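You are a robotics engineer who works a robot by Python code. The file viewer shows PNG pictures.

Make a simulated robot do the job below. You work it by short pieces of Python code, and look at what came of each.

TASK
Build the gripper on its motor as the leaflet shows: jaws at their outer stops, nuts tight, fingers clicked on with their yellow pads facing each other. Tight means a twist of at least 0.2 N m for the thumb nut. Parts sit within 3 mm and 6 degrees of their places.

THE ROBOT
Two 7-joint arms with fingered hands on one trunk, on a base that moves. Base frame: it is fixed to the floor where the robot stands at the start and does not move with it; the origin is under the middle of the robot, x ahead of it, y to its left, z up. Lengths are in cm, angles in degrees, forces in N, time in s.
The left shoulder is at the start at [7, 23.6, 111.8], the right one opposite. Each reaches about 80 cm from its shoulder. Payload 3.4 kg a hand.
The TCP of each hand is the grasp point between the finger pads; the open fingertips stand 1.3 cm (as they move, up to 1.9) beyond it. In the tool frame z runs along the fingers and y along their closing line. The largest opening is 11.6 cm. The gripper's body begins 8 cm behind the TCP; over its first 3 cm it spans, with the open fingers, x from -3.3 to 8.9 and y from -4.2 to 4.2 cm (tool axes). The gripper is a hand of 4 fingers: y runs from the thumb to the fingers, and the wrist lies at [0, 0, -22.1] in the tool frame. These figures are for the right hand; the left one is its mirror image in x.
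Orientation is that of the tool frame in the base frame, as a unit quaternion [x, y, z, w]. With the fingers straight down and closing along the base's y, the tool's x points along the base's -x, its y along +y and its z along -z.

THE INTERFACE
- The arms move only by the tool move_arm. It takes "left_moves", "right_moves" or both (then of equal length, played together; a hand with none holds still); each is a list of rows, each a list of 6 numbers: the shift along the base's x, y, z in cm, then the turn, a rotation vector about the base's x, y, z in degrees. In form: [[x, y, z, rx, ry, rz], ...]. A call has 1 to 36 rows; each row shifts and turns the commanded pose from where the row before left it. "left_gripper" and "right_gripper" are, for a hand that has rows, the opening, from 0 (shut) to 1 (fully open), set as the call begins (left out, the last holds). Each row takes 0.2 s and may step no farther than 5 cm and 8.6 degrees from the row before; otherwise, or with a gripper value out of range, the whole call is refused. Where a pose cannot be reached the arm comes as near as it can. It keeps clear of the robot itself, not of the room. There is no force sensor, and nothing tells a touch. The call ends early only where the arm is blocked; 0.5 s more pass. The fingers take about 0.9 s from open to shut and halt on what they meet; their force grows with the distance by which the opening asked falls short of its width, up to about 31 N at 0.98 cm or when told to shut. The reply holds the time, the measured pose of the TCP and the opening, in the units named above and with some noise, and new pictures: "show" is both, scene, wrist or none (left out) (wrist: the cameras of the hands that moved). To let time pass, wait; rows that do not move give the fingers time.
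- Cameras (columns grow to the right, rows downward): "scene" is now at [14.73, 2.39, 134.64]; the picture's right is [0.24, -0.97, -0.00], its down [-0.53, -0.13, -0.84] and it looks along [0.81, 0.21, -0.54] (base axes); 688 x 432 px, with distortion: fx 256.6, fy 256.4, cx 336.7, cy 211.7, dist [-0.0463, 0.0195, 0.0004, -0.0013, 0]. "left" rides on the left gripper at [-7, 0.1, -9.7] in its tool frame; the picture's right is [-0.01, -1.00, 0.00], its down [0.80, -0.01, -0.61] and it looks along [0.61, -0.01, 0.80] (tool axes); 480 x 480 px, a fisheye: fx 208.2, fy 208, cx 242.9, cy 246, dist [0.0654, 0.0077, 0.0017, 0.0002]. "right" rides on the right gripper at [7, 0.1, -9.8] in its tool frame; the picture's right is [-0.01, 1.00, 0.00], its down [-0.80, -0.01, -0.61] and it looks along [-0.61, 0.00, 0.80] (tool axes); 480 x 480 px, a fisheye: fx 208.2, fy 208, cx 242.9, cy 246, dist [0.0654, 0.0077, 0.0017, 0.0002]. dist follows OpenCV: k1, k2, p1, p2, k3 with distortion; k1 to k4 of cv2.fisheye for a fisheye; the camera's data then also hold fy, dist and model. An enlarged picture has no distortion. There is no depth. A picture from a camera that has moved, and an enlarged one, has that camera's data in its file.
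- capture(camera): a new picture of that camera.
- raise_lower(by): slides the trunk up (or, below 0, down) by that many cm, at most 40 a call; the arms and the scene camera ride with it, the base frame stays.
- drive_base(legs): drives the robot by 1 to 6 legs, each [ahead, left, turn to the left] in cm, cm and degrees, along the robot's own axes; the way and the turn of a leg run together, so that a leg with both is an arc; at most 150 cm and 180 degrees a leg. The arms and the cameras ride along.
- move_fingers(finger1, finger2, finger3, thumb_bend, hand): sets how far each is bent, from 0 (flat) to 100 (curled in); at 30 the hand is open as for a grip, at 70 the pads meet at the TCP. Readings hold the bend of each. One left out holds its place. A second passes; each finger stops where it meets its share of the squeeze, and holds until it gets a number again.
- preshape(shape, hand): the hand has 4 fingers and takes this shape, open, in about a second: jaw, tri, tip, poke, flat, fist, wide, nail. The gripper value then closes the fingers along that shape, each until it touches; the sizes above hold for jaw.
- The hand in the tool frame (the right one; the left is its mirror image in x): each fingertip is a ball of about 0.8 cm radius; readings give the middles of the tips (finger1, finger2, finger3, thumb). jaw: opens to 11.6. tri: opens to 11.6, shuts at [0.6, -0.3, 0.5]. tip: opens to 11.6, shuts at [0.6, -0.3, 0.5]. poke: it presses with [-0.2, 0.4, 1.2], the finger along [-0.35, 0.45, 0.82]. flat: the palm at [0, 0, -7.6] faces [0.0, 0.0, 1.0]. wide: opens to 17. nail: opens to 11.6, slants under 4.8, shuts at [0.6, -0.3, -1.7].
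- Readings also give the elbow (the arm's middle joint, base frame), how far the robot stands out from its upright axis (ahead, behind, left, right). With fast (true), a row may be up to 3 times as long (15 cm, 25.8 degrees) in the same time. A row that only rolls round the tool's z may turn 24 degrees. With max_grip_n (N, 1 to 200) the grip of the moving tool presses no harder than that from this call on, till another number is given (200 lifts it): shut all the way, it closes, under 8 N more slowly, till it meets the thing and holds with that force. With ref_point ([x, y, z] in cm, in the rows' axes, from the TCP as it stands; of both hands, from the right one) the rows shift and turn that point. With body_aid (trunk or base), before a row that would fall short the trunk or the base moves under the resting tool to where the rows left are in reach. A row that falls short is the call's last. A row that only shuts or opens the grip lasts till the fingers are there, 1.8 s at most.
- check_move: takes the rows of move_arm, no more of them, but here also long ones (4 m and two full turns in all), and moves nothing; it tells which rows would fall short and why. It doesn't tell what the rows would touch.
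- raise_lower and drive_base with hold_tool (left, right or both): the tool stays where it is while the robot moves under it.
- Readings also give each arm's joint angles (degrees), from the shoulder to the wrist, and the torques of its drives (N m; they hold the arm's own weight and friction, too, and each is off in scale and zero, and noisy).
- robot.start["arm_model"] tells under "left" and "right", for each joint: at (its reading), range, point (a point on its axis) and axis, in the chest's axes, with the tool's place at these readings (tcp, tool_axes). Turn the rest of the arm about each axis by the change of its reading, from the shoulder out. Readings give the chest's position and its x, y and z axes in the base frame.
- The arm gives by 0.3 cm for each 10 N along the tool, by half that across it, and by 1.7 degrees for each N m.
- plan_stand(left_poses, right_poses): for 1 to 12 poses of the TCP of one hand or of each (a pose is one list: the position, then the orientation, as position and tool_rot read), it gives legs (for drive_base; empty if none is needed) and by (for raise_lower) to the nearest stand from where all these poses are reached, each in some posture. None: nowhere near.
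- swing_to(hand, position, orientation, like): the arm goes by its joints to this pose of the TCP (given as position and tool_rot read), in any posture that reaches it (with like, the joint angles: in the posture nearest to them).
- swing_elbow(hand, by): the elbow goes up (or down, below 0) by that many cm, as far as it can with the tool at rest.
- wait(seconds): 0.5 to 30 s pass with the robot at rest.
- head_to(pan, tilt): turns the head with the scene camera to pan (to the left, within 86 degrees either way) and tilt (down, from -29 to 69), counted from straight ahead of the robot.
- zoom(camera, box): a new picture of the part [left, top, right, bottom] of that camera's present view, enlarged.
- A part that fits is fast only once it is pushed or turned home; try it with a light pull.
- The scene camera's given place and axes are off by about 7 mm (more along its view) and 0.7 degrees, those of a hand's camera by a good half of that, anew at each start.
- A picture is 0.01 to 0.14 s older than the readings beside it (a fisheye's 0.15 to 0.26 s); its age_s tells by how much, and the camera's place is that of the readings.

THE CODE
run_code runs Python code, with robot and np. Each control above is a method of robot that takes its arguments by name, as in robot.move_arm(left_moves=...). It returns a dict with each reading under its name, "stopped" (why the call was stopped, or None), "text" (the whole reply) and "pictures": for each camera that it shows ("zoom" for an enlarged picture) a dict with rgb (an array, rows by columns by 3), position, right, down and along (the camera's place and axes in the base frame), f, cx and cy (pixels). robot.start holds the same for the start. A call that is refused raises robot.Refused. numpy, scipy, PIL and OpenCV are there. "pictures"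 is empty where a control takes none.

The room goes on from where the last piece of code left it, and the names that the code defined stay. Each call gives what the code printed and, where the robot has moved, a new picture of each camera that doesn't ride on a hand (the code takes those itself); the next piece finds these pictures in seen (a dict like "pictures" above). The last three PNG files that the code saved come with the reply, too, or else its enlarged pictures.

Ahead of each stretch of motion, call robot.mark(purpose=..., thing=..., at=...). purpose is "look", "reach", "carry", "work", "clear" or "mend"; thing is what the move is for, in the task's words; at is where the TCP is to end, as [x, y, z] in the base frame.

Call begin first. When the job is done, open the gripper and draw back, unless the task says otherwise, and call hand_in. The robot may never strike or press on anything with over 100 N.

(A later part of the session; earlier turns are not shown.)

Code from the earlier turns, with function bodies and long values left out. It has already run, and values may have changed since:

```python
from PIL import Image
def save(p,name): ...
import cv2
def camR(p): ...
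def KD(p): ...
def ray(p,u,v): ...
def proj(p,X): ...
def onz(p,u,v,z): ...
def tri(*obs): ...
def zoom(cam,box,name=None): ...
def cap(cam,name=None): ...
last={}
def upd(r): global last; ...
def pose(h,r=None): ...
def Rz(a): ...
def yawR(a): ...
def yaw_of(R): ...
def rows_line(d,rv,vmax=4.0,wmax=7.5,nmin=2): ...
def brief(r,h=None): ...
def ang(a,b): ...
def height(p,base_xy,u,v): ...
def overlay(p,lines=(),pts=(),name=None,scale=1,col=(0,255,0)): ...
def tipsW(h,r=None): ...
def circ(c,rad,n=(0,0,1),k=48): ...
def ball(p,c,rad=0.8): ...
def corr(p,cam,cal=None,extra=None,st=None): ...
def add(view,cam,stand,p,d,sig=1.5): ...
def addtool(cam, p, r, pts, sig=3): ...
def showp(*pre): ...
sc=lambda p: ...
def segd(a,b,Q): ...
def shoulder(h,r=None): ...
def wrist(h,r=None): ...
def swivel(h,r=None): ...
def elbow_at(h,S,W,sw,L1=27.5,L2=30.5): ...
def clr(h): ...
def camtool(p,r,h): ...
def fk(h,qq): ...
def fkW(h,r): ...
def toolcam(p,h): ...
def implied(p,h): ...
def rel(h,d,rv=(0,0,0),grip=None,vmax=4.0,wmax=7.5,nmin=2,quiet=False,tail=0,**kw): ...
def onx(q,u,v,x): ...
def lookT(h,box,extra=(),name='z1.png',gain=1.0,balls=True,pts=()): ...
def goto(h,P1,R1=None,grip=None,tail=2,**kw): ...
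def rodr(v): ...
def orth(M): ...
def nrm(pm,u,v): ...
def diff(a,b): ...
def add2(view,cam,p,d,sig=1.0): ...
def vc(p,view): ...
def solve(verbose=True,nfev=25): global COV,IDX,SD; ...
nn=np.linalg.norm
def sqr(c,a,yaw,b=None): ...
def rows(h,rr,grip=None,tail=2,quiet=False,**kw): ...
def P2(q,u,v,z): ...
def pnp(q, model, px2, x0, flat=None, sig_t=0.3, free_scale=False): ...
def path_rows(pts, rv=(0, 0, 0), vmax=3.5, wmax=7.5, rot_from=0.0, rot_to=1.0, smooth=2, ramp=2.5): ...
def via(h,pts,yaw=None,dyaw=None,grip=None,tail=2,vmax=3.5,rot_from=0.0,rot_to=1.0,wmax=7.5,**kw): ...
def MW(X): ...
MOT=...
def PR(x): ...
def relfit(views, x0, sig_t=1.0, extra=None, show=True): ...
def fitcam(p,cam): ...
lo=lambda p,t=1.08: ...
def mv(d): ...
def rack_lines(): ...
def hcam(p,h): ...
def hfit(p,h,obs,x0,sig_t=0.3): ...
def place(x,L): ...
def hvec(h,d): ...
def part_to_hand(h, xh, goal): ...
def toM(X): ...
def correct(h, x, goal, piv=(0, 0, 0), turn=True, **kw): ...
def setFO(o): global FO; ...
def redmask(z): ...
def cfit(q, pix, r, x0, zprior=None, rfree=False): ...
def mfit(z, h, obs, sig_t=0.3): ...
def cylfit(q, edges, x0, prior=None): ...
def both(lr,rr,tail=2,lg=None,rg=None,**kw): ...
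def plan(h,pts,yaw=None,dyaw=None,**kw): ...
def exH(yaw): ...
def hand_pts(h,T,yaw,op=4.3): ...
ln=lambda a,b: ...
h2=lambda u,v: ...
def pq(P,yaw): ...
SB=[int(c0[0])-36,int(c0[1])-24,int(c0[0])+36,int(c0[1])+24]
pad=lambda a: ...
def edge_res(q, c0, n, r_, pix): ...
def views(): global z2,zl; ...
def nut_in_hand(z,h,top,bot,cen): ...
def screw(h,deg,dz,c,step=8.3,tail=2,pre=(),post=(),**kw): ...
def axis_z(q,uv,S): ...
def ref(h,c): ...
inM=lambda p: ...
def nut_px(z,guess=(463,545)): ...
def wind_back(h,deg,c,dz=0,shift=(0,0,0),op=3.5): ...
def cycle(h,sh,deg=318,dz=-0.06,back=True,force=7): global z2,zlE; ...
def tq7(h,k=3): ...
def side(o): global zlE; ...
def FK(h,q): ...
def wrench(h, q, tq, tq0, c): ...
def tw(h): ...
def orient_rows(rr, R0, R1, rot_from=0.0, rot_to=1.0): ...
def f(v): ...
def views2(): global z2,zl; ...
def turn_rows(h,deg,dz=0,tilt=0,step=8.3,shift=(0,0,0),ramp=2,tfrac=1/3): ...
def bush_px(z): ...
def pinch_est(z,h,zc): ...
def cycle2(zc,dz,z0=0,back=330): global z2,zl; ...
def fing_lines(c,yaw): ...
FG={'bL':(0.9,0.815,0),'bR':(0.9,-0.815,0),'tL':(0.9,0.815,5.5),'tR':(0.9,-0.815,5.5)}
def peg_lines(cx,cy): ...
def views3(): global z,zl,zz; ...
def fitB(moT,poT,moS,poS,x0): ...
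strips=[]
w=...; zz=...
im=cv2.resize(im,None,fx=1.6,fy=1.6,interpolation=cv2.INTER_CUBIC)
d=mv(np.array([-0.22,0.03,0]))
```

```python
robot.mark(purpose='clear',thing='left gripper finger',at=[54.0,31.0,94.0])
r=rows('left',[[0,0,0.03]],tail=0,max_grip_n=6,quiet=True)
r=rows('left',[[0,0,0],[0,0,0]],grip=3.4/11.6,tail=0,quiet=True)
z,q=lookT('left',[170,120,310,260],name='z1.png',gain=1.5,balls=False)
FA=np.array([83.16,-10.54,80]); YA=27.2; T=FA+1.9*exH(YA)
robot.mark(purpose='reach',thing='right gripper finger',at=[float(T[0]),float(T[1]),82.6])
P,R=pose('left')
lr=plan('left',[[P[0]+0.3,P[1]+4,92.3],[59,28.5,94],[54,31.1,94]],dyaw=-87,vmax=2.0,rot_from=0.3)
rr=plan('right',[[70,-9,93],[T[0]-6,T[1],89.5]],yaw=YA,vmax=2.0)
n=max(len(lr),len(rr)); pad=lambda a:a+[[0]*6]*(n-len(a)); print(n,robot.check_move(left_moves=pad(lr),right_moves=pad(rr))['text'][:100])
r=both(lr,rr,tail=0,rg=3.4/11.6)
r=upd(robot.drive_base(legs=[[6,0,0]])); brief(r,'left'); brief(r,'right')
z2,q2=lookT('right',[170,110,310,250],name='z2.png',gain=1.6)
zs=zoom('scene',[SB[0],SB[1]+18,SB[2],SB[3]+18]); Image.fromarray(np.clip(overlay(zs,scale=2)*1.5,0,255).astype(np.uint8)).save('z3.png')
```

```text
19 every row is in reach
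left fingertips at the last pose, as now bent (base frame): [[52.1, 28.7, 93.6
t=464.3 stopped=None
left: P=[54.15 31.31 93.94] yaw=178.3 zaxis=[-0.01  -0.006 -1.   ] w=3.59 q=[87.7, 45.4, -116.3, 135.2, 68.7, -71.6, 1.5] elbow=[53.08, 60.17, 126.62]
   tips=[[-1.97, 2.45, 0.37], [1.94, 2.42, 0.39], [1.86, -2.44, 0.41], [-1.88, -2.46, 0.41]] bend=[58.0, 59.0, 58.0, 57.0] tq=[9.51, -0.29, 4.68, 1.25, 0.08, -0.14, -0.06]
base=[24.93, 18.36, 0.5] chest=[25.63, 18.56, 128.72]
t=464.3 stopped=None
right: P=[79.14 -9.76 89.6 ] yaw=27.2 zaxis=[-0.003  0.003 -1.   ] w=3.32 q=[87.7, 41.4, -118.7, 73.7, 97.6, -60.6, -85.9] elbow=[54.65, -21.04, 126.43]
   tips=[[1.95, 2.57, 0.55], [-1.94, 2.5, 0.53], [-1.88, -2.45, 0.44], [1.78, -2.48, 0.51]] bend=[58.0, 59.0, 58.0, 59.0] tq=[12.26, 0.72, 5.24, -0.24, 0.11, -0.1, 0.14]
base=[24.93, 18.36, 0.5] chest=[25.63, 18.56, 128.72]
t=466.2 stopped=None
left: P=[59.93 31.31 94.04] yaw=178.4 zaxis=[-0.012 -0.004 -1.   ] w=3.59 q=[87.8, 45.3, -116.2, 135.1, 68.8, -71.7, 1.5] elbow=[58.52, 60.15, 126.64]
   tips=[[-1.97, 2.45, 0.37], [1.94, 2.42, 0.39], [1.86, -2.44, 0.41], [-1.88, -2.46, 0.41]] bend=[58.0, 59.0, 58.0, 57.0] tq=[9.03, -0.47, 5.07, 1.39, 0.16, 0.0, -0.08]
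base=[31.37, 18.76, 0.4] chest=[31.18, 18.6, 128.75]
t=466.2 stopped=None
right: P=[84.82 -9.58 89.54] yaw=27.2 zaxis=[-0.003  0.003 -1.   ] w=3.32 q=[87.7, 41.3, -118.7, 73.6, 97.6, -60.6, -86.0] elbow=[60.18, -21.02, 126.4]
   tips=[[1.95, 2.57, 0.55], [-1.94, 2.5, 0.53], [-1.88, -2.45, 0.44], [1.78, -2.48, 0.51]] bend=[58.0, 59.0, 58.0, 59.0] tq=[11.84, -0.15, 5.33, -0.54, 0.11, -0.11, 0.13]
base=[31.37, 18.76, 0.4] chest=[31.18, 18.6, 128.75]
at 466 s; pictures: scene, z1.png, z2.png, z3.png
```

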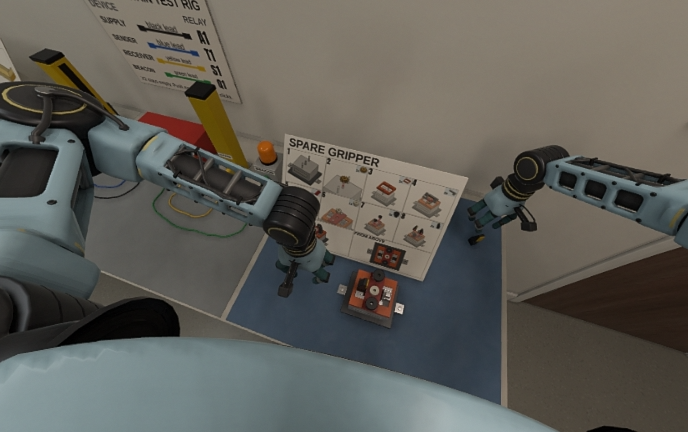

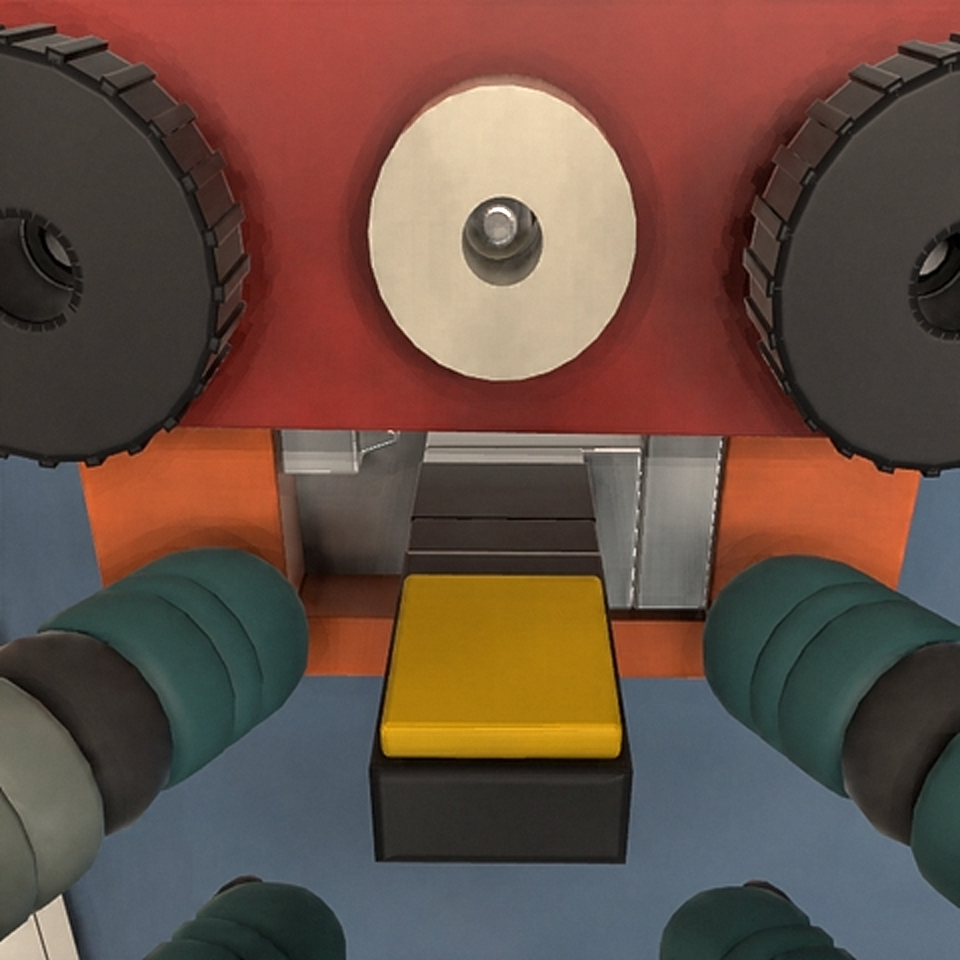

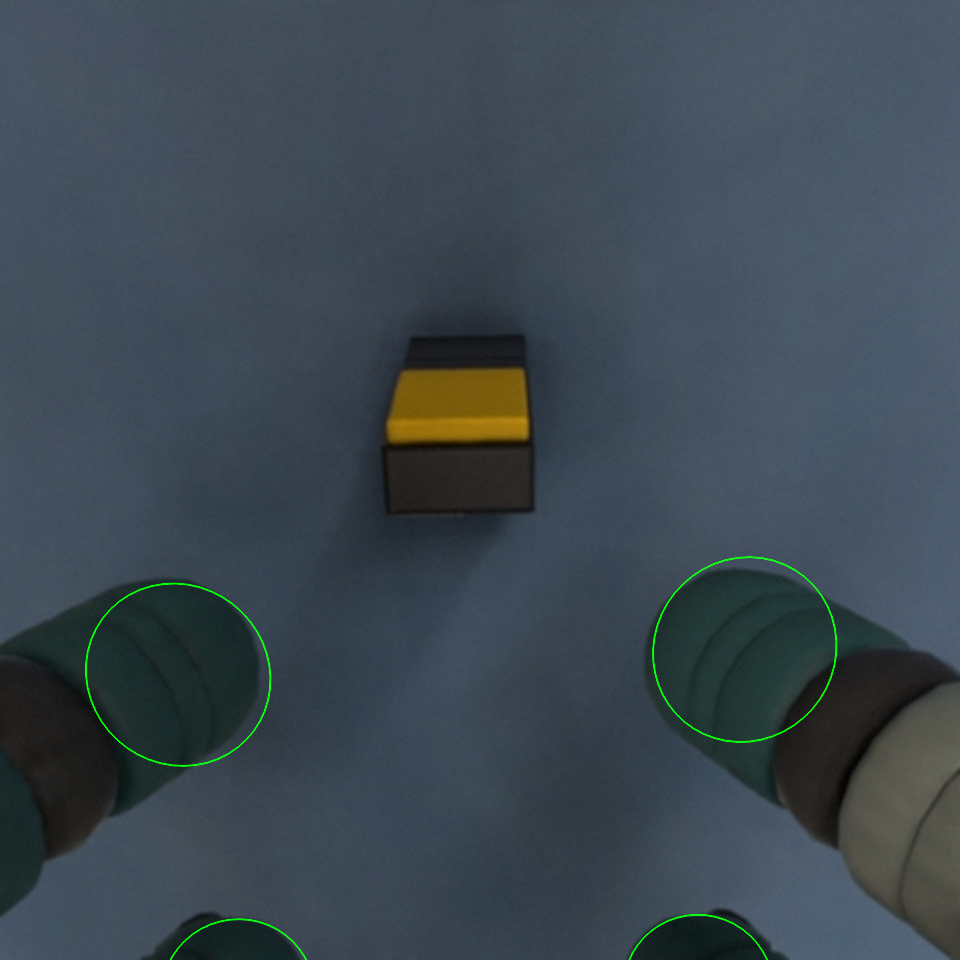

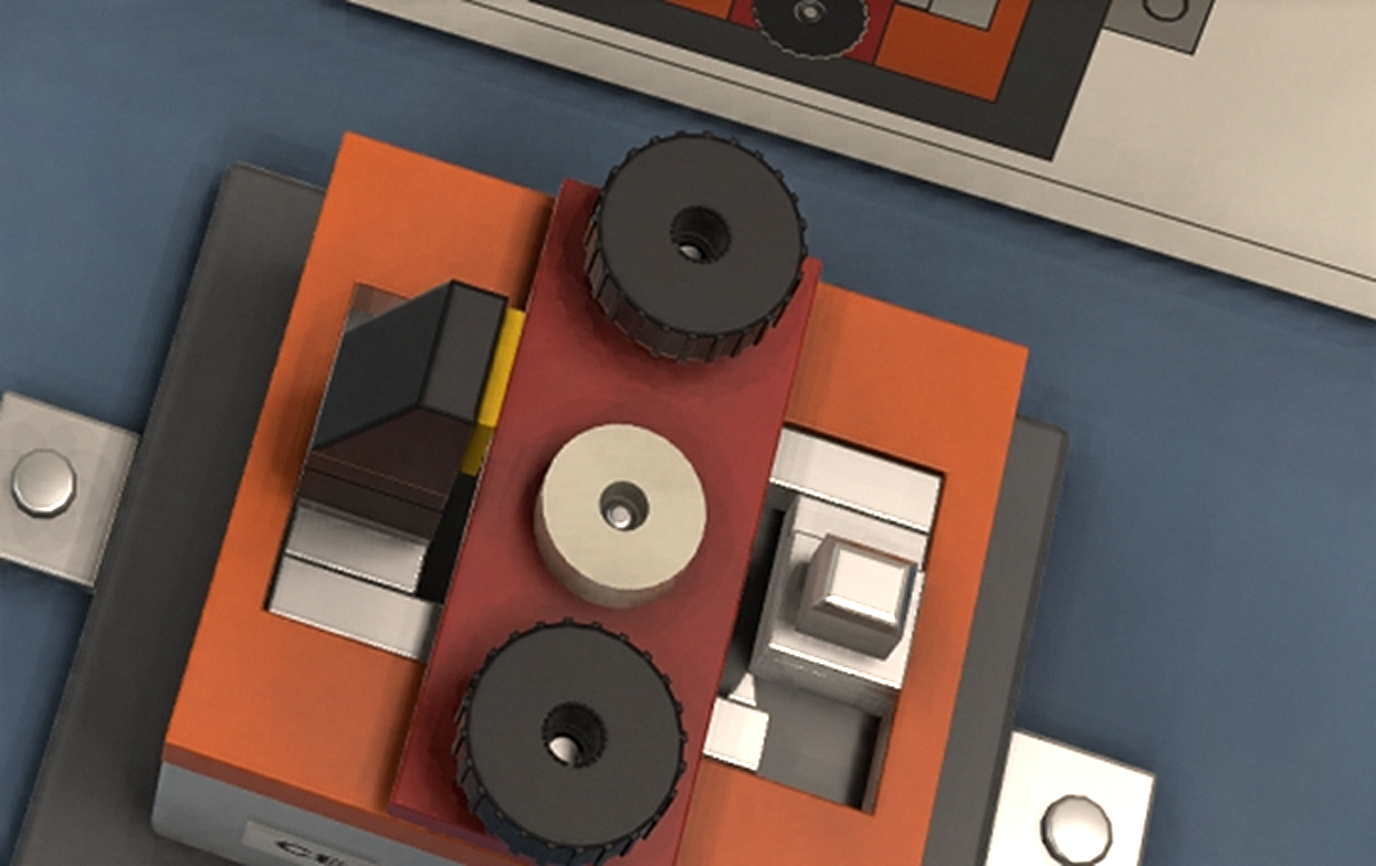

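```python
obs=[(FG['bL'],(410,336)),(FG['bR'],(525,334)),(FG['tL'],(382,446)),(FG['tR'],(535,444)),(FG['kL'],(386,514)),(FG['kR'],(534,512))]
xf=hfit(z2,'right',obs,[-1.9,0,-9.4,0,0,180],sig_t=0.2)
d=hvec('right',[xf[0]+1.87,xf[1],0]); dz=-(89.54-82.6); print(d,dz)
rr=path_rows([[d[0],d[1],-2.5],[d[0],d[1],dz]],[0,0,(xf[5]-180)],vmax=1.4,rot_to=0.4)
print(robot.check_move(right_moves=rr)['text'][:100])
r=rows('right',rr,tail=3)
z2,q2=lookT('right',[170,160,310,300],name='z2.png',gain=1.8)
```

```text
pose [ -1.914  -0.039  -9.461   0.059   0.012 180.139] +- [0.035 0.017 0.136 0.156 0.162 0.605] rms 0.42
[-0.021 -0.055 -0.   ] -6.940000000000012
every row is in reach
right fingertips at the last pose, as now bent (base frame): [[82.0, -8.3, 82.
t=468.2 stopped=None
right: P=[84.93 -9.63 82.56] yaw=27.2 zaxis=[-0.005  0.003 -1.   ] w=3.32 q=[77.0, 35.2, -116.9, 61.6, 97.4, -54.9, -90.1] elbow=[61.09, -18.57, 121.95]
   tips=[[1.95, 2.57, 0.55], [-1.94, 2.5, 0.53], [-1.88, -2.45, 0.44], [1.78, -2.48, 0.51]] bend=[58.0, 59.0, 58.0, 59.0] tq=[11.79, 0.76, 4.37, -0.92, 0.13, -0.09, 0.14]
base=[31.37, 18.76, 0.4] chest=[31.34, 18.51, 128.81]
at 468 s; pictures: scene, z2.png
```

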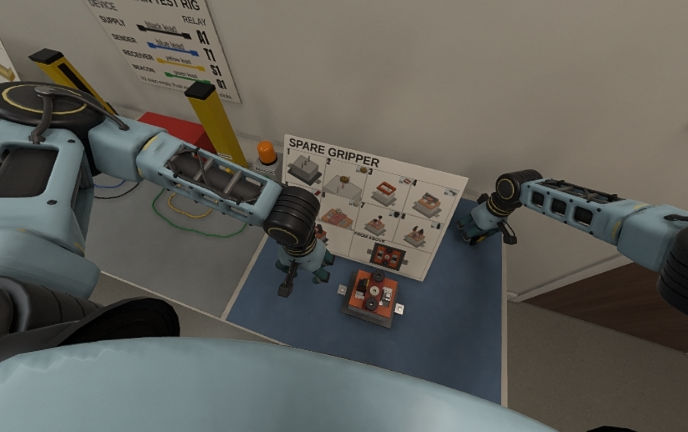

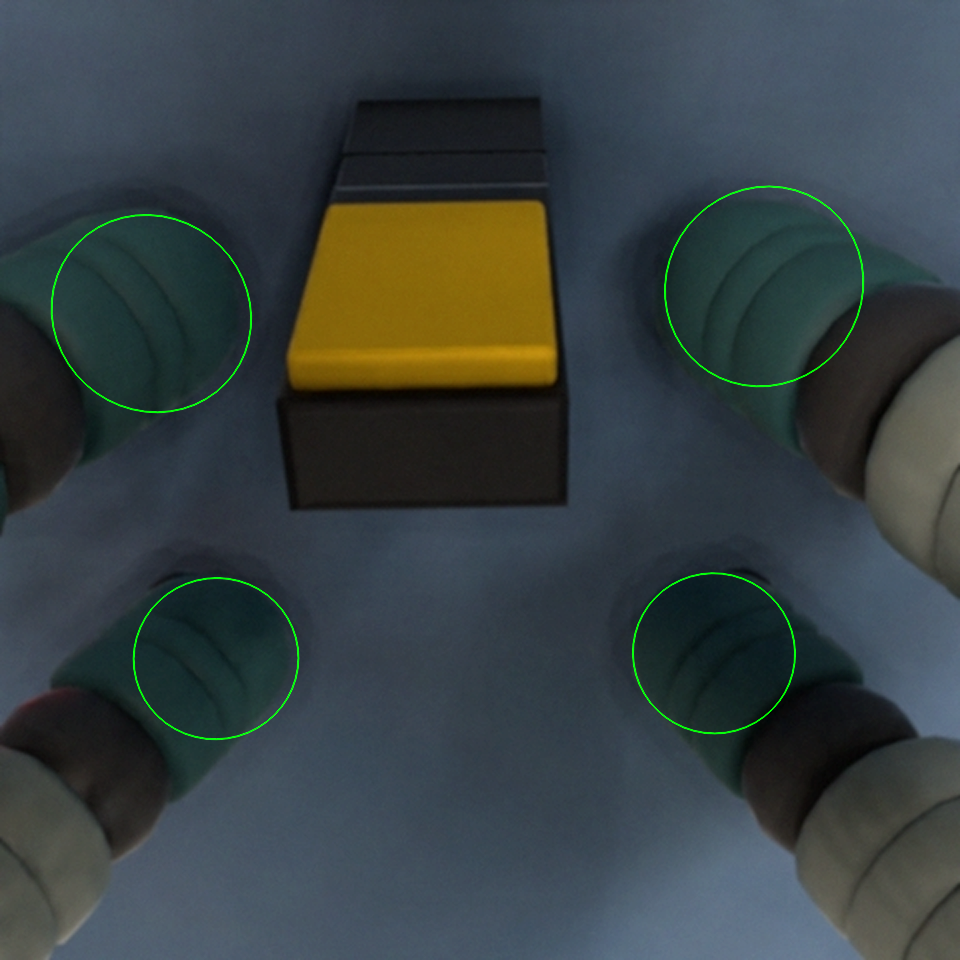

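```python
obs=[(FG['bL'],(358,100)),(FG['bR'],(541,97)),(FG['tL'],(277,399)),(FG['tR'],(569,395)),(FG['kL'],(291,510)),(FG['kR'],(567,506))]
xf=hfit(z2,'right',obs,[-1.9,0,-2.4,0,0,180],sig_t=0.2)
d=hvec('right',[xf[0]+1.88,xf[1],0]); print(d)
if nn(d)<0.35:
    r=rows('right',[[d[0],d[1],0],[0,0,0],[0,0,0],[0,0,0],[0,0,0]],grip=0,tail=2,max_grip_n=5,quiet=True)
    r=rows('right',[[0,0,0]],tail=1,max_grip_n=18)
    z2,q2=lookT('right',[170,160,310,300],name='z2.png',gain=1.8,balls=False)
```

```text
pose [ -2.047  -0.022  -2.411   0.098   0.067 180.272] +- [0.017 0.012 0.037 0.121 0.138 0.382] rms 0.28
[-0.138 -0.096  0.   ]
t=470.6 stopped=None
right: P=[84.77 -9.59 82.73] yaw=27.2 zaxis=[-0.005  0.003 -1.   ] w=0.71 q=[77.1, 35.6, -116.9, 62.3, 97.2, -54.8, -89.8] elbow=[60.87, -18.69, 122.31]
   tips=[[1.91, 1.53, 0.32], [-1.86, 0.49, 0.27], [-1.83, -0.55, 0.35], [1.85, -1.07, 0.42]] bend=[65.0, 72.0, 72.0, 67.0] tq=[12.27, 1.11, 4.57, -0.43, 0.05, -0.05, 0.15]
base=[31.37, 18.76, 0.4] chest=[31.35, 18.51, 128.81]
at 471 s; pictures: scene, z2.png
```

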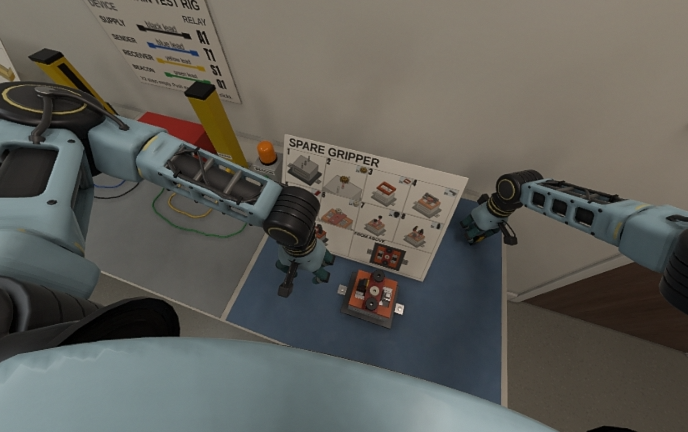

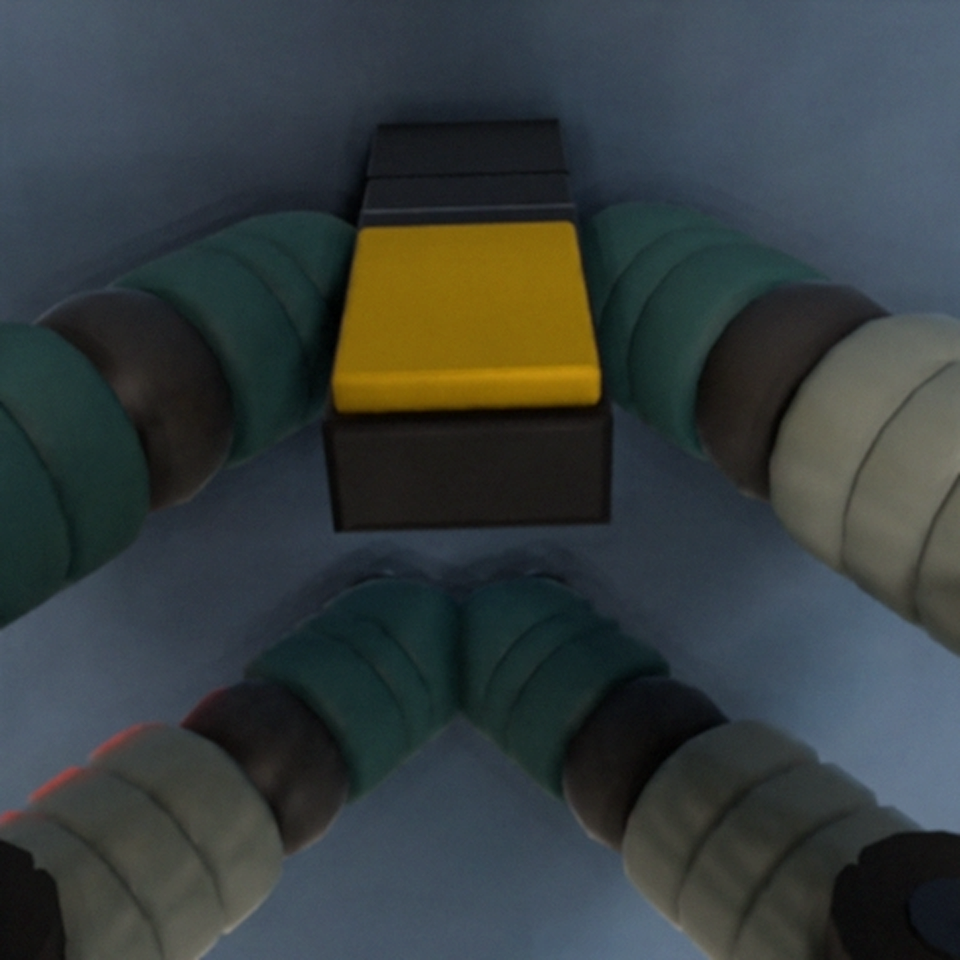

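```python
import inspect
print(FG); print(MOT)
px=dict(bL=(378,124), bR=(558,119), tL=(322,421), tR=(613,413), kL=(335,531), kR=(610,523))
xf=hfit(z2,'right',[(FG[k],px[k]) for k in px],[-1.9,0,-2.4,0,0,180],sig_t=2)
print(xf)
print(part_to_hand('right',np.r_[xf[:3],0,0,xf[5]],[0,-3.1,3.9,0,0,90]))
print(pose('right'))
```

```text
{'bL': (0.9, 0.815, 0), 'bR': (0.9, -0.815, 0), 'tL': (0.9, 0.815, 5.5), 'tR': (0.9, -0.815, 5.5), 'kL': (0.15, 0.815, 5.5), 'kR': (0.15, -0.815, 5.5)}
{'studN': (-3.3, 0, 3.02), 'studF': (3.3, 0, 3.02), 'shaft': (0, 0, 2.33), 'mFL': (-4.24, 4.74, -0.1), 'mFR': (-4.24, -4.74, -0.1), 'mBL': (4.24, 4.74, -0.1), 'mBR': (4.24, -4.74, -0.1), 'baseN': (-3.3, 0, 0), 'baseF': (3.3, 0, 0), 'fNR': (np.float64(-4.25), np.float64(-4.71), np.float64(1.08)), 'fNRb': (np.float64(-4.25), np.float64(-4.71), np.float64(0.0)), 'fNL': (np.float64(-4.25), np.float64(4.79), np.float64(1.08)), 'fNLb': (np.float64(-4.25), np.float64(4.79), np.float64(0.0)), 'fFL': (np.float64(4.25), np.float64(4.79), np.float64(1.08)), 'fFLb': (np.float64(4.25), np.float64(4.79), np.float64(0.0)), 'fFR': (np.float64(4.25), np.float64(-4.71), np.float64(1.08)), 'fFRb': (np.float64(4.25), np.float64(-4.71), np.float64(0.0)), 'wNR': (np.float64(-2.27), np.float64(-4.0), np.float64(1.08)), 'wNRb': (np.float64(-2.27), np.float64(-4.0), np.float64(0.0)), 'wNL': (np.float64(-2.27), np.float64(4.08), np.float64(1.08)), 'wNLb': (np.float64(-2.27), np.float64(4.08), np.float64(0.0)), 'wFL': (np.float64(2.27), np.float64(4.08), np.float64(1.08)), 'wFLb': (np.float64(2.27), np.float64(4.08), np.float64(0.0)), 'wFR': (np.float64(2.27), np.float64(-4.0), np.float64(1.08)), 'wFRb': (np.float64(2.27), np.float64(-4.0), np.float64(0.0)), 'cNL': (np.float64(-4.25), np.float64(1.82), np.float64(1.85)),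 'cFL': (np.float64(4.25), np.float64(1.82), np.float64(1.85)), 'cFR': (np.float64(4.25), np.float64(-1.72), np.float64(1.85)), 'cNR': (np.float64(-4.25), np.float64(-1.72), np.float64(1.85)), 'cFLb': (np.float64(4.25), np.float64(1.82), np.float64(1.08)), 'cFRb': (np.float64(4.25), np.float64(-1.72), np.float64(1.08)), 'bush': (0.02, 0.07, 2.9), 'cNRb': (np.float64(-4.25), np.float64(-1.72), np.float64(1.08)), 'nutF': (3.3, 0.04, 4.17), 'nutN': (-3.3, 0.02, 4.17)}
pose [ -1.853   0.143  -2.356   1.07    0.969 180.689] +- [0.018 0.015 0.042 0.15  0.192 0.392] rms 0.34
[ -1.853   0.143  -2.356   1.07    0.969 180.689]
(array([59.447, 10.697, 92.306]), Rotation.from_matrix(array([[ 0.09 ,  0.996,  0.   ],
                            [ 0.996, -0.09 ,  0.   ],
                            [ 0.   ,  0.   , -1.   ]])))
(array([84.77, -9.59, 82.73]), Rotation.from_matrix(array([[-0.89 , -0.457, -0.005],
                            [-0.457,  0.89 ,  0.003],
                            [ 0.003,  0.005, -1.   ]])))
at 471 s; pictures: none, as the robot has not moved
```

```python
xfA=xf.copy()
Pg,Rg=part_to_hand('right',np.r_[xf[:3],0,0,xf[5]],[0,-3.1,3.9,0,0,90])
print(Pg,yaw_of(Rg) if True else None)
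P,R=pose('right')
pts=[P+[0,0,4.0],[80,-10,91],[68,-8,95],[60.5,2,95.2],Pg+[0,-1.0,2.0],Pg+[0,0,0.6]]
dy=(yaw_of(Rg)-yaw_of(R))
print(dy)
try:
    rr=plan('right',pts,dyaw=dy,vmax=3.0,rot_from=0.12,rot_to=0.8)
    print(len(rr)); print(np.round(rr,2))
    print(np.round(P+np.cumsum(np.array(rr)[:,:3],0),1))
    print(robot.check_move(right_moves=[list(map(float,r)) for r in rr])['text'])
except Exception as e:
    import traceback; traceback.print_exc()
print(last['text'][-1500:] if isinstance(last,dict) and 'text' in last else type(last))
```

```text
[59.447 10.697 92.306] -95.18928215474594
-122.3728107665149
26
[[ 0.    0.    0.72  0.    0.   -0.  ]
 [-0.04 -0.    1.43  0.    0.   -0.  ]
 [-0.46 -0.04  1.72  0.    0.   -0.  ]
 [-1.05 -0.09  1.45  0.    0.   -2.01]
 [-1.31 -0.1   1.22  0.    0.   -7.38]
 [-1.49  0.02  1.    0.    0.   -7.38]
 [-1.58  0.13  0.83  0.    0.   -7.38]
 [-1.63  0.19  0.72  0.    0.   -7.38]
 [-1.66  0.24  0.64  0.    0.   -7.38]
 [-1.67  0.27  0.58  0.    0.   -7.38]
 [-1.67  0.38  0.53  0.    0.   -7.38]
 [-1.64  0.56  0.47  0.    0.   -7.38]
 [-1.57  0.77  0.39  0.    0.   -7.38]
 [-1.48  0.97  0.3   0.    0.   -7.38]
 [-1.36  1.14  0.21  0.    0.   -7.38]
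 [-1.23  1.29  0.13  0.    0.   -7.38]
 [-1.1   1.42  0.04  0.    0.   -7.38]
 [-1.01  1.48  0.01  0.    0.   -7.38]
 [-0.92  1.54 -0.02  0.    0.   -7.38]
 [-0.81  1.6  -0.05  0.    0.   -7.38]
 [-0.64  1.67 -0.1   0.    0.   -2.36]
 [-0.43  1.73 -0.16  0.    0.   -0.  ]
 [-0.24  1.76 -0.23  0.    0.   -0.  ]
 [-0.22  1.74 -0.36  0.    0.   -0.  ]
 [-0.11  1.22 -0.7   0.    0.   -0.  ]
 [ 0.    0.42 -0.58  0.    0.   -0.  ]]
[[84.8 -9.6 83.4]
 [84.7 -9.6 84.9]
 [84.3 -9.6 86.6]
 [83.2 -9.7 88. ]
 [81.9 -9.8 89.3]
 [80.4 -9.8 90.3]
 [78.8 -9.7 91.1]
 [77.2 -9.5 91.8]
 [75.6 -9.2 92.5]
 [73.9 -9.  93. ]
 [72.2 -8.6 93.6]
 [70.6 -8.  94. ]
 [69.  -7.3 94.4]
 [67.5 -6.3 94.7]
 [66.2 -5.2 94.9]
 [64.9 -3.9 95.1]
 [63.8 -2.5 95.1]
 [62.8 -1.  95.1]
 [61.9  0.6 95.1]
 [61.1  2.2 95. ]
 [60.4  3.8 94.9]
 [60.   5.6 94.8]
 [59.8  7.3 94.6]
 [59.6  9.1 94.2]
 [59.4 10.3 93.5]
 [59.4 10.7 92.9]]
every row is in reach
right fingertips at the last pose, as now bent (base frame): [[61.0, 12.3, 92.4], [59.7, 8.6, 92.5], [58.7, 8.7, 92.4], [58.4, 12.4, 92.4]]
t: 470.6
left_position: [59.84, 31.25, 93.88]
left_tool_rot: [1.0, -0.014, -0.006, 0.002]
left_gripper_width: 3.59
left_shape: jaw
left_bend: [58.0, 59.0, 58.0, 57.0]
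left_fingertips: [[-1.97, 2.45, 0.37], [1.94, 2.42, 0.39], [1.86, -2.44, 0.41], [-1.88, -2.46, 0.41]]
left_joint angles: [87.8, 45.3, -116.2, 135.2, 68.8, -71.7, 1.6]
left_joint torques: [8.99, 0.04, 5.24, 1.72, 0.04, -0.01, -0.06]
left_elbow: [58.52, 60.15, 126.64]
right_position: [84.77, -9.59, 82.73]
right_tool_rot: [-0.235, 0.972, 0.002, -0.002]
right_gripper_width: 0.71
right_shape: jaw
right_bend: [65.0, 72.0, 72.0, 67.0]
right_fingertips: [[1.91, 1.53, 0.32], [-1.86, 0.49, 0.27], [-1.83, -0.55, 0.35], [1.85, -1.07, 0.42]]
right_joint angles: [77.1, 35.6, -116.9, 62.3, 97.2, -54.8, -89.8]
right_joint torques: [12.27, 1.11, 4.57, -0.43, 0.05, -0.05, 0.15]
right_elbow: [60.87, -18.69, 122.31]
right joints allow a turn about the tool's z of: [270.0, -80.0]
trunk travel left (down, up): [-79.4, 14.6]
robot x, y, heading: [31.37, 18.76, 0.4]
stands out: [58.8, 26.3, 48.3, 44.7]
chest position: [31.35, 18.51, 128.81]
chest axes: [[1.0, 0.0072, -0.0028], [-0.0072, 1.0, 0.0003], [0.0028, -0.0002, 1.0]]
head pan, tilt: [13.9, 58.1]
at 471 s; pictures: scene
```

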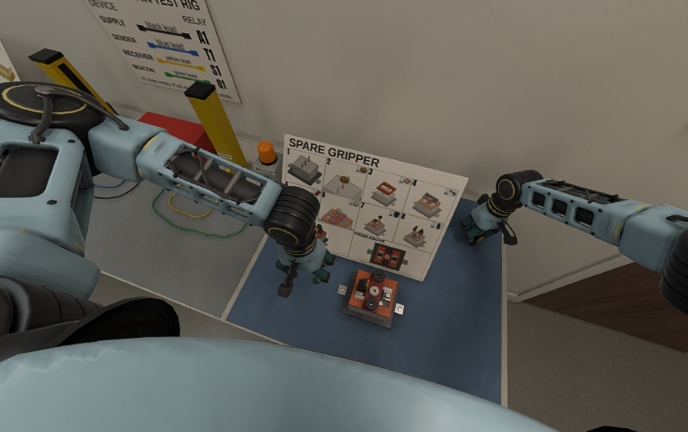

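```python
robot.mark(purpose="carry",thing="right finger",at=[59.45,10.7,90.1])
rr=plan('right',[P+[0,0,4.0],[80,-10,91],[68,-8,95],[60.5,2,95.2],Pg+[0,-1.0,2.0],Pg+[0,0,0.2]],dyaw=dy,vmax=3.0,rot_from=0.12,rot_to=0.8)
r=rows('right',rr,tail=3)
z1=lookT('right',[140,130,350,340],name='z1.png')
c=cap('left')
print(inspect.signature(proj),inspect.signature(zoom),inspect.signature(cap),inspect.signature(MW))
```

```text
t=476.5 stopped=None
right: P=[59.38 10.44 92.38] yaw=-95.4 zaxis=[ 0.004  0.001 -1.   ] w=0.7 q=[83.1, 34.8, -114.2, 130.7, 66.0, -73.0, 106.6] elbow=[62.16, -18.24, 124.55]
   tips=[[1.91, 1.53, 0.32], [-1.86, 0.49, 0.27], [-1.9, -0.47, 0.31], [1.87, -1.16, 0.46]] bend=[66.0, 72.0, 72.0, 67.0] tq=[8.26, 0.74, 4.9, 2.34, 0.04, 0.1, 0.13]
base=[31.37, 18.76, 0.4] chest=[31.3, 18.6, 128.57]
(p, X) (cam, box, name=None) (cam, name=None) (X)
at 477 s; pictures: scene, z1.png
```

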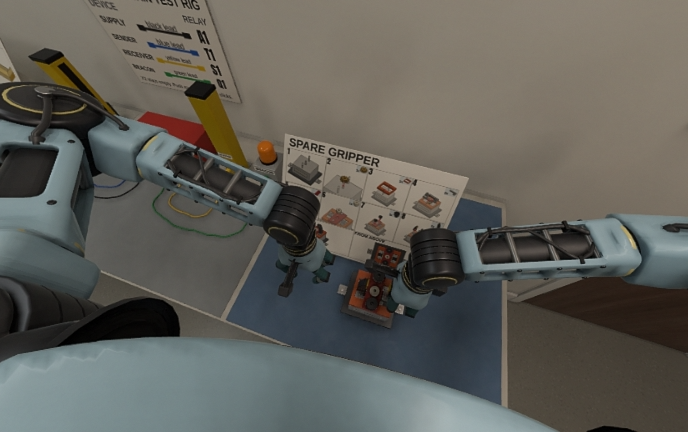

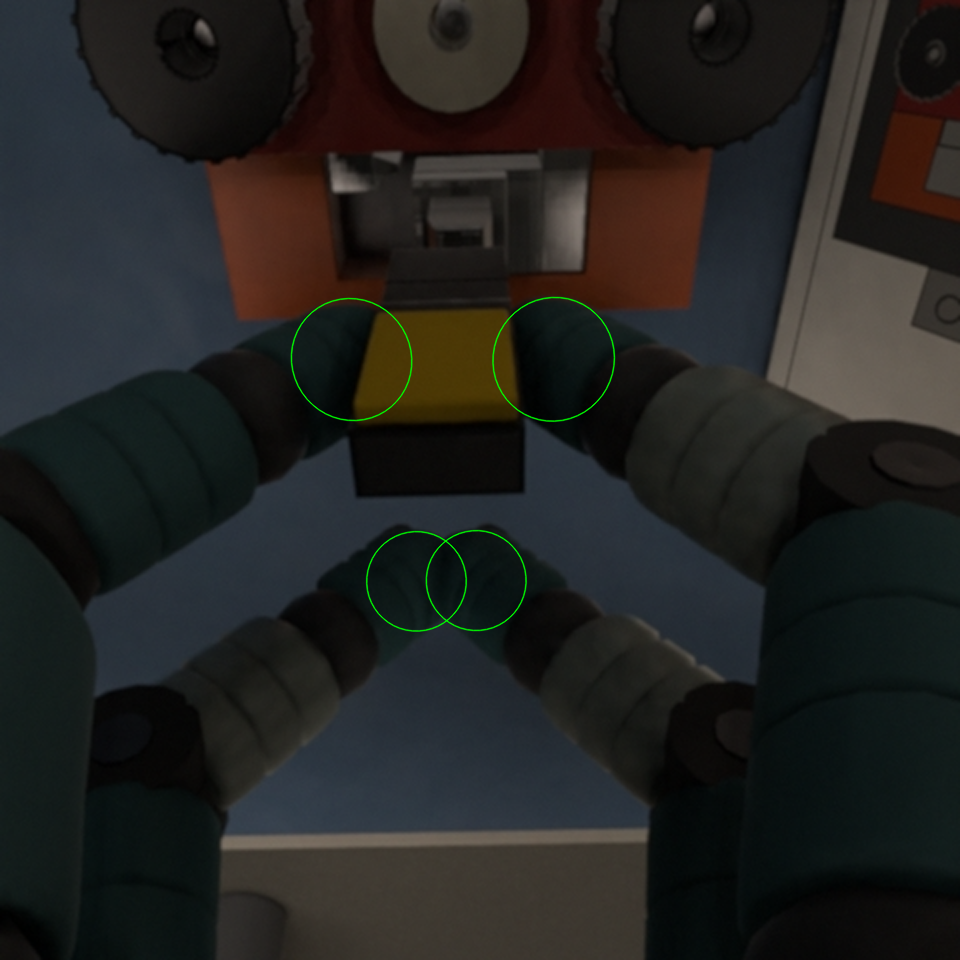

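```python
c=cap('left')
print(proj(c,MW([0,-3.1,3.5])))
u,v=np.ravel(proj(c,MW([0,-2.0,3.5])))[:2]
LB=[int(u-55),int(v-55),int(u+55),int(v+55)]
print(LB)
zl=lookT('left',LB,name='z2.png',balls=False,gain=1.5)
zr=lookT('right',[180,130,310,260],name='z1.png',balls=False,gain=1.6)
zr0=lookT('right',[150,90,340,280],name='z3.png',balls=False,gain=1.6)
```

```text
[[ 51.98  216.456]]
[4, 161, 114, 271]
at 477 s; pictures: z2.png, z1.png, z3.png
```

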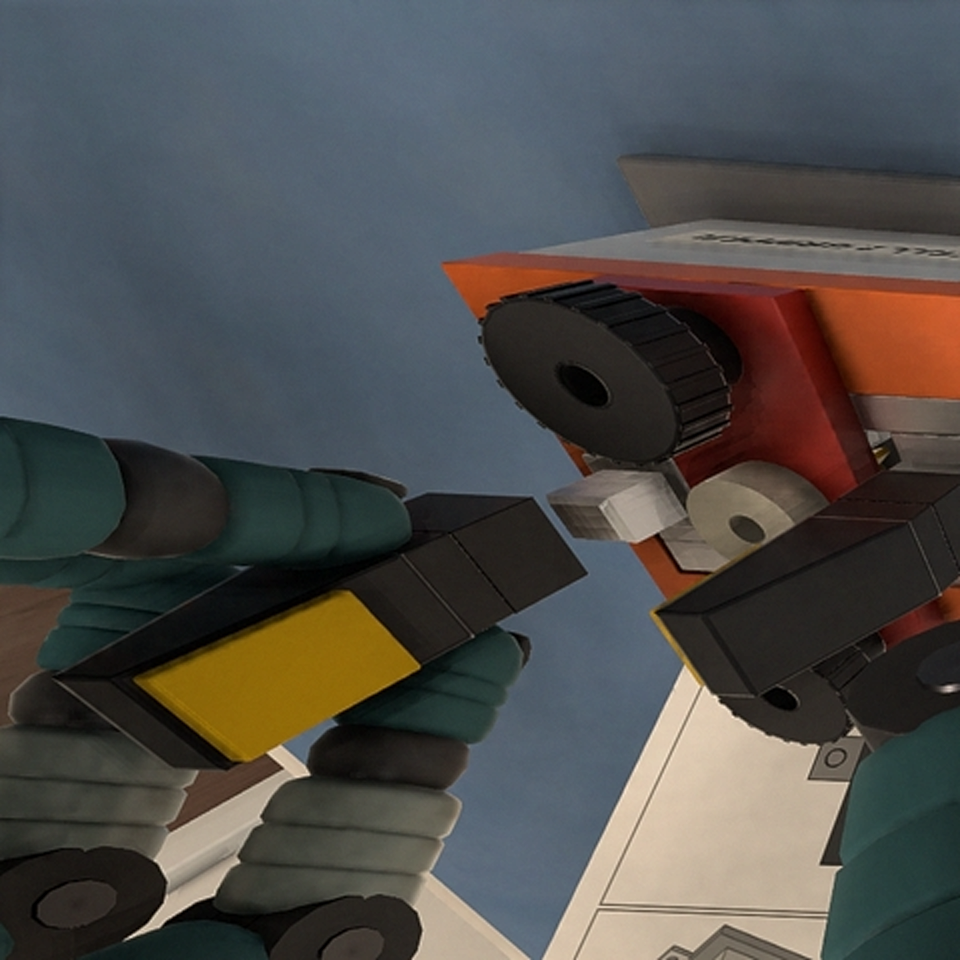

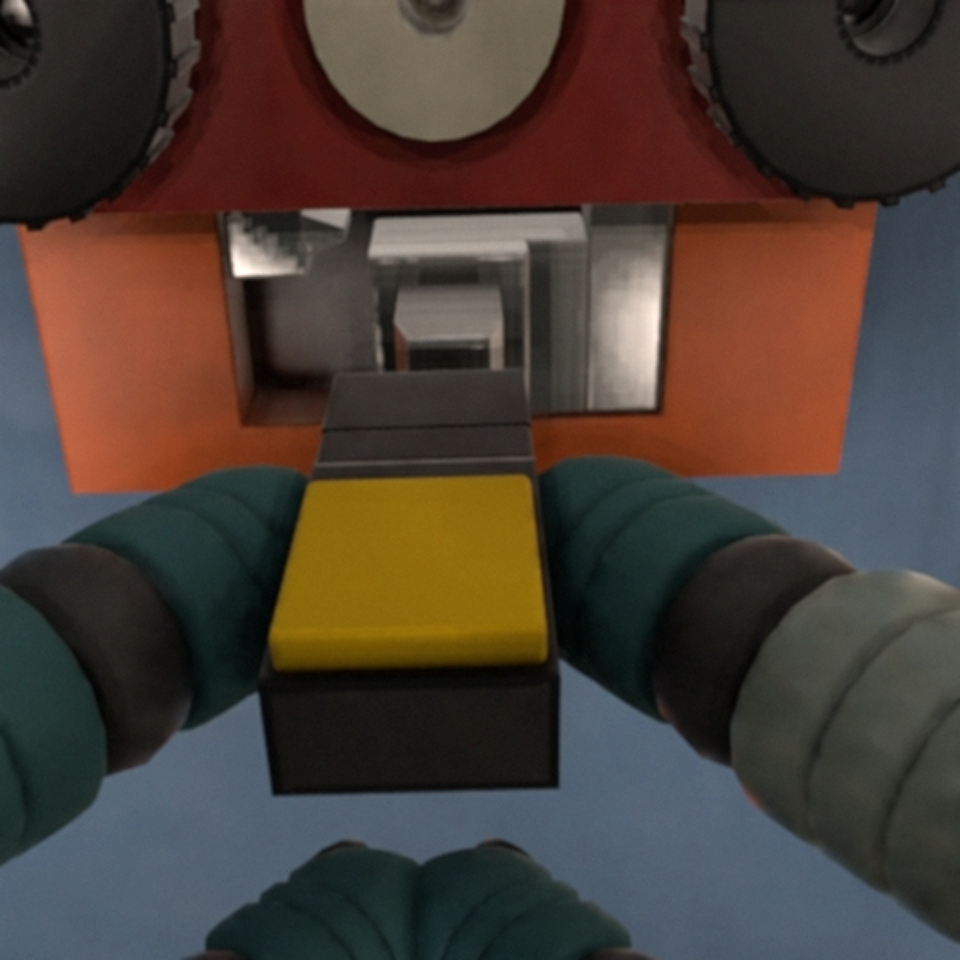

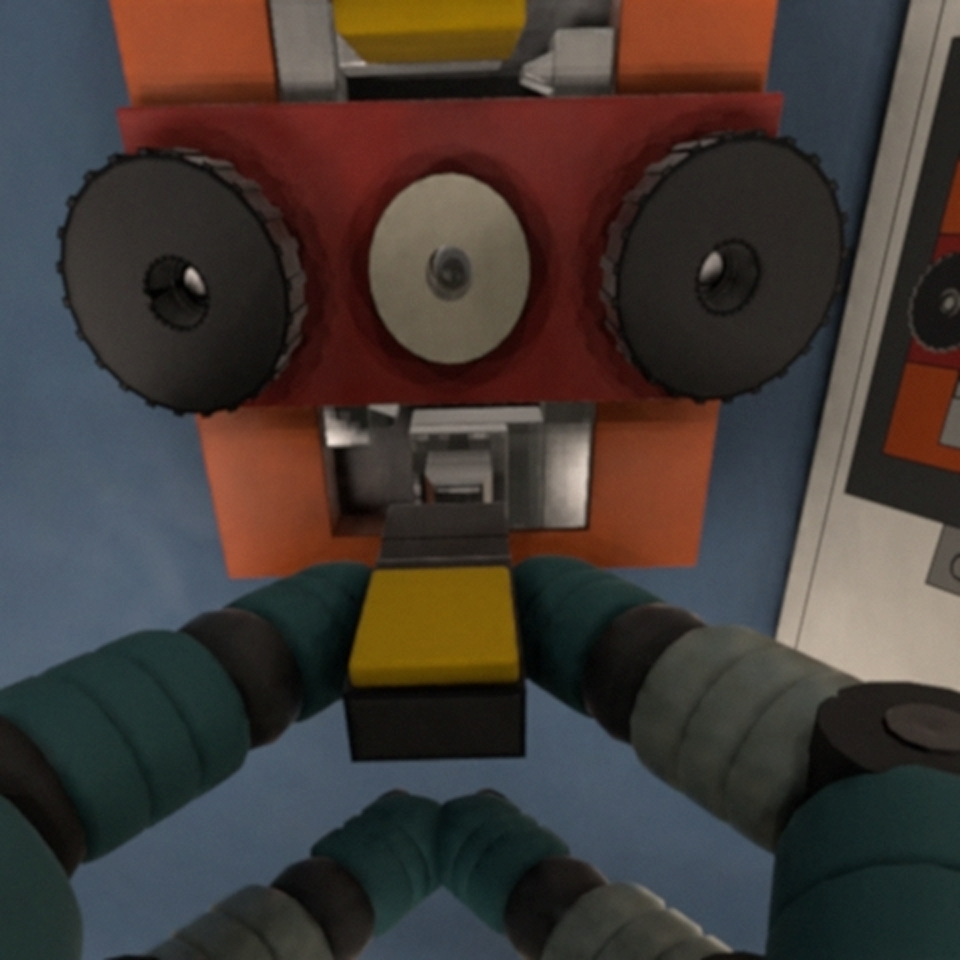

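```python
import dis
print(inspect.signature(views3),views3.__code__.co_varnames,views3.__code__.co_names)
dis.dis(views3)
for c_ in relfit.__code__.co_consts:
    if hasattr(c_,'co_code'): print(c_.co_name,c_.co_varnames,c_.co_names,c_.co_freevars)
```

```text
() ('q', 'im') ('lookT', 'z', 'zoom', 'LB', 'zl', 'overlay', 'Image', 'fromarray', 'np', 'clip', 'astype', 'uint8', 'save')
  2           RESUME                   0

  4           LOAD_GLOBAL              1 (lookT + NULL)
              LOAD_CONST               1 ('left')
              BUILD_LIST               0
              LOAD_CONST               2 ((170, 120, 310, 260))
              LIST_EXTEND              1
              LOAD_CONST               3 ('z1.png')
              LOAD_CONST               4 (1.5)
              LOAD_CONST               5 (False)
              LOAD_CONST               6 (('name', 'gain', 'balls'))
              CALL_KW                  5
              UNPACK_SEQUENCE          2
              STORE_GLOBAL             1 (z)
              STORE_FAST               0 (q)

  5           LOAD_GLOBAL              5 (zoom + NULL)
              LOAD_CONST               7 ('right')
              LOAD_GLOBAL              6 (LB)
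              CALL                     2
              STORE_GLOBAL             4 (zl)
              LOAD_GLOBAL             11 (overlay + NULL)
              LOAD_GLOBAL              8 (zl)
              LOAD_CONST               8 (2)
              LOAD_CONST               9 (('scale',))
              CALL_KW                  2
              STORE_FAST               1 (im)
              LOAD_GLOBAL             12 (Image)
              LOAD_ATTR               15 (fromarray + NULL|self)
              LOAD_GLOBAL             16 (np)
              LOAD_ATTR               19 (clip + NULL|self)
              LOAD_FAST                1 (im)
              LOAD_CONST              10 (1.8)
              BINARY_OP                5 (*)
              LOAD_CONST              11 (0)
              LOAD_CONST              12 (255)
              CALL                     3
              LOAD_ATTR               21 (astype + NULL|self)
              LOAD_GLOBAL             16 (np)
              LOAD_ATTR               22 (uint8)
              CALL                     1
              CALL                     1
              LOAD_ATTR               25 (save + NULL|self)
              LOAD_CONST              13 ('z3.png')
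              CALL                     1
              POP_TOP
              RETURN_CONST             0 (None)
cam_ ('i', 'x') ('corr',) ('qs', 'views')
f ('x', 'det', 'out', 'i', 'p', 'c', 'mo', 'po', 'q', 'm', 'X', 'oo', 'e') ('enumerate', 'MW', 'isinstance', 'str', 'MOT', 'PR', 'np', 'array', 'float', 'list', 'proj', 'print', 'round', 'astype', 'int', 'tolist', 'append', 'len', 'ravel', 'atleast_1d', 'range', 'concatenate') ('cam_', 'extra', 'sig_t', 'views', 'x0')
at 477 s; pictures: none, as the robot has not moved
```

```python
Z0,Z1,ZLf=zr0[0],zr[0],zl[0]
mo0=[('bush',(450,269)),('nutF',(730,276)),('nutN',(177,291)),('fNR',(229,577)),('fFR',(697,565)),('wNR',(333,535)),('wFR',(588,528)),('cNL',(118,109)),('cFL',(782,93))]
po0=[(FG['bL'],(390,505)),(FG['bR'],(505,503)),(FG['tL'],(346,686)),(FG['tR'],(524,681)),(FG['kL'],(353,759)),(FG['kR'],(524,755))]
mo1=[('fNR',(73,492)),('fFR',(838,472)),('wNR',(243,425)),('wFR',(661,411))]
po1=[(FG['bL'],(335,374)),(FG['bR'],(522,369)),(FG['tL'],(260,677)),(FG['tR'],(558,670)),(FG['kL'],(274,794)),(FG['kR'],(558,786))]
moL=[('fNR',(443,263)),('cNL',(806,290)),('bush',(744,528)),('nutN',(582,384))]
poL=[(FG['bL'],(532,497)),(FG['bR'],(586,574)),((-0.9,0.815,0),(428,493)),(FG['kL'],(55,678))]
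x=relfit([(Z0,'right',mo0,po0),(ZLf,'left',moL,poL)],[0,-3.3,3.9,0,0,90])
print(x)
q0=fitcam(Z0,'right'); q1=fitcam(Z1,'right'); qL=fitcam(ZLf,'left')
for uv in [(398,287),(500,285)]: print('peg base',toM(P2(q1,*uv,86.05+1.52)))
for uv in [(409,340),(488,338)]: print('peg top',toM(P2(q1,*uv,86.05+2.94)))
for uv in [(370,254),(527,250)]: print('ped',toM(P2(q1,*uv,86.05+1.52)))
for uv in [(243,425),(661,411)]: print('win',toM(P2(q1,*uv,86.05+1.08)))
zp=lookT('right',[220,150,270,200],name='z1.png',balls=False,gain=1.6)
u,v=np.ravel(proj(cap('left'),MW([0,-3.1,2.8])))
zpl=lookT('left',[int(u-22),int(v-22),int(u+22),int(v+22)],name='z2.png',balls=False,gain=1.6)
```

```text
right res(2x px) [[3, 1], [-1, 0], [-2, 1], [1, -2], [-3, 0], [0, -1], [0, 0], [0, 1], [-1, -1], [0, 0], [0, -1], [-3, 1], [4, 1], [-1, -1], [2, -1]]
left res(2x px) [[-1, 0], [-32, 5], [7, 3], [1, -2], [0, 0], [2, 1], [-1, 0], [0, -3]]
part [-0.138 -3.561  3.838 -0.18   1.539 90.255] +- [0.021 0.028 0.043 0.244 0.258 0.572]
cams [-0.002  0.052  0.121  0.055 -0.117 -0.226 -0.298 -0.158  0.145 -0.073  0.006  0.039]
[-0.138 -3.561  3.838 -0.18   1.539 90.255]
peg base [-0.493 -2.542  1.52 ]
peg base [ 0.521 -2.545  1.52 ]
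peg top [-0.349 -2.645  2.94 ]
peg top [ 0.374 -2.643  2.94 ]
ped [-0.752 -2.229  1.52 ]
ped [ 0.786 -2.225  1.52 ]
win [-2.269 -4.042  1.08 ]
win [ 2.266 -3.991  1.08 ]
at 477 s; pictures: z1.png, z2.png
```

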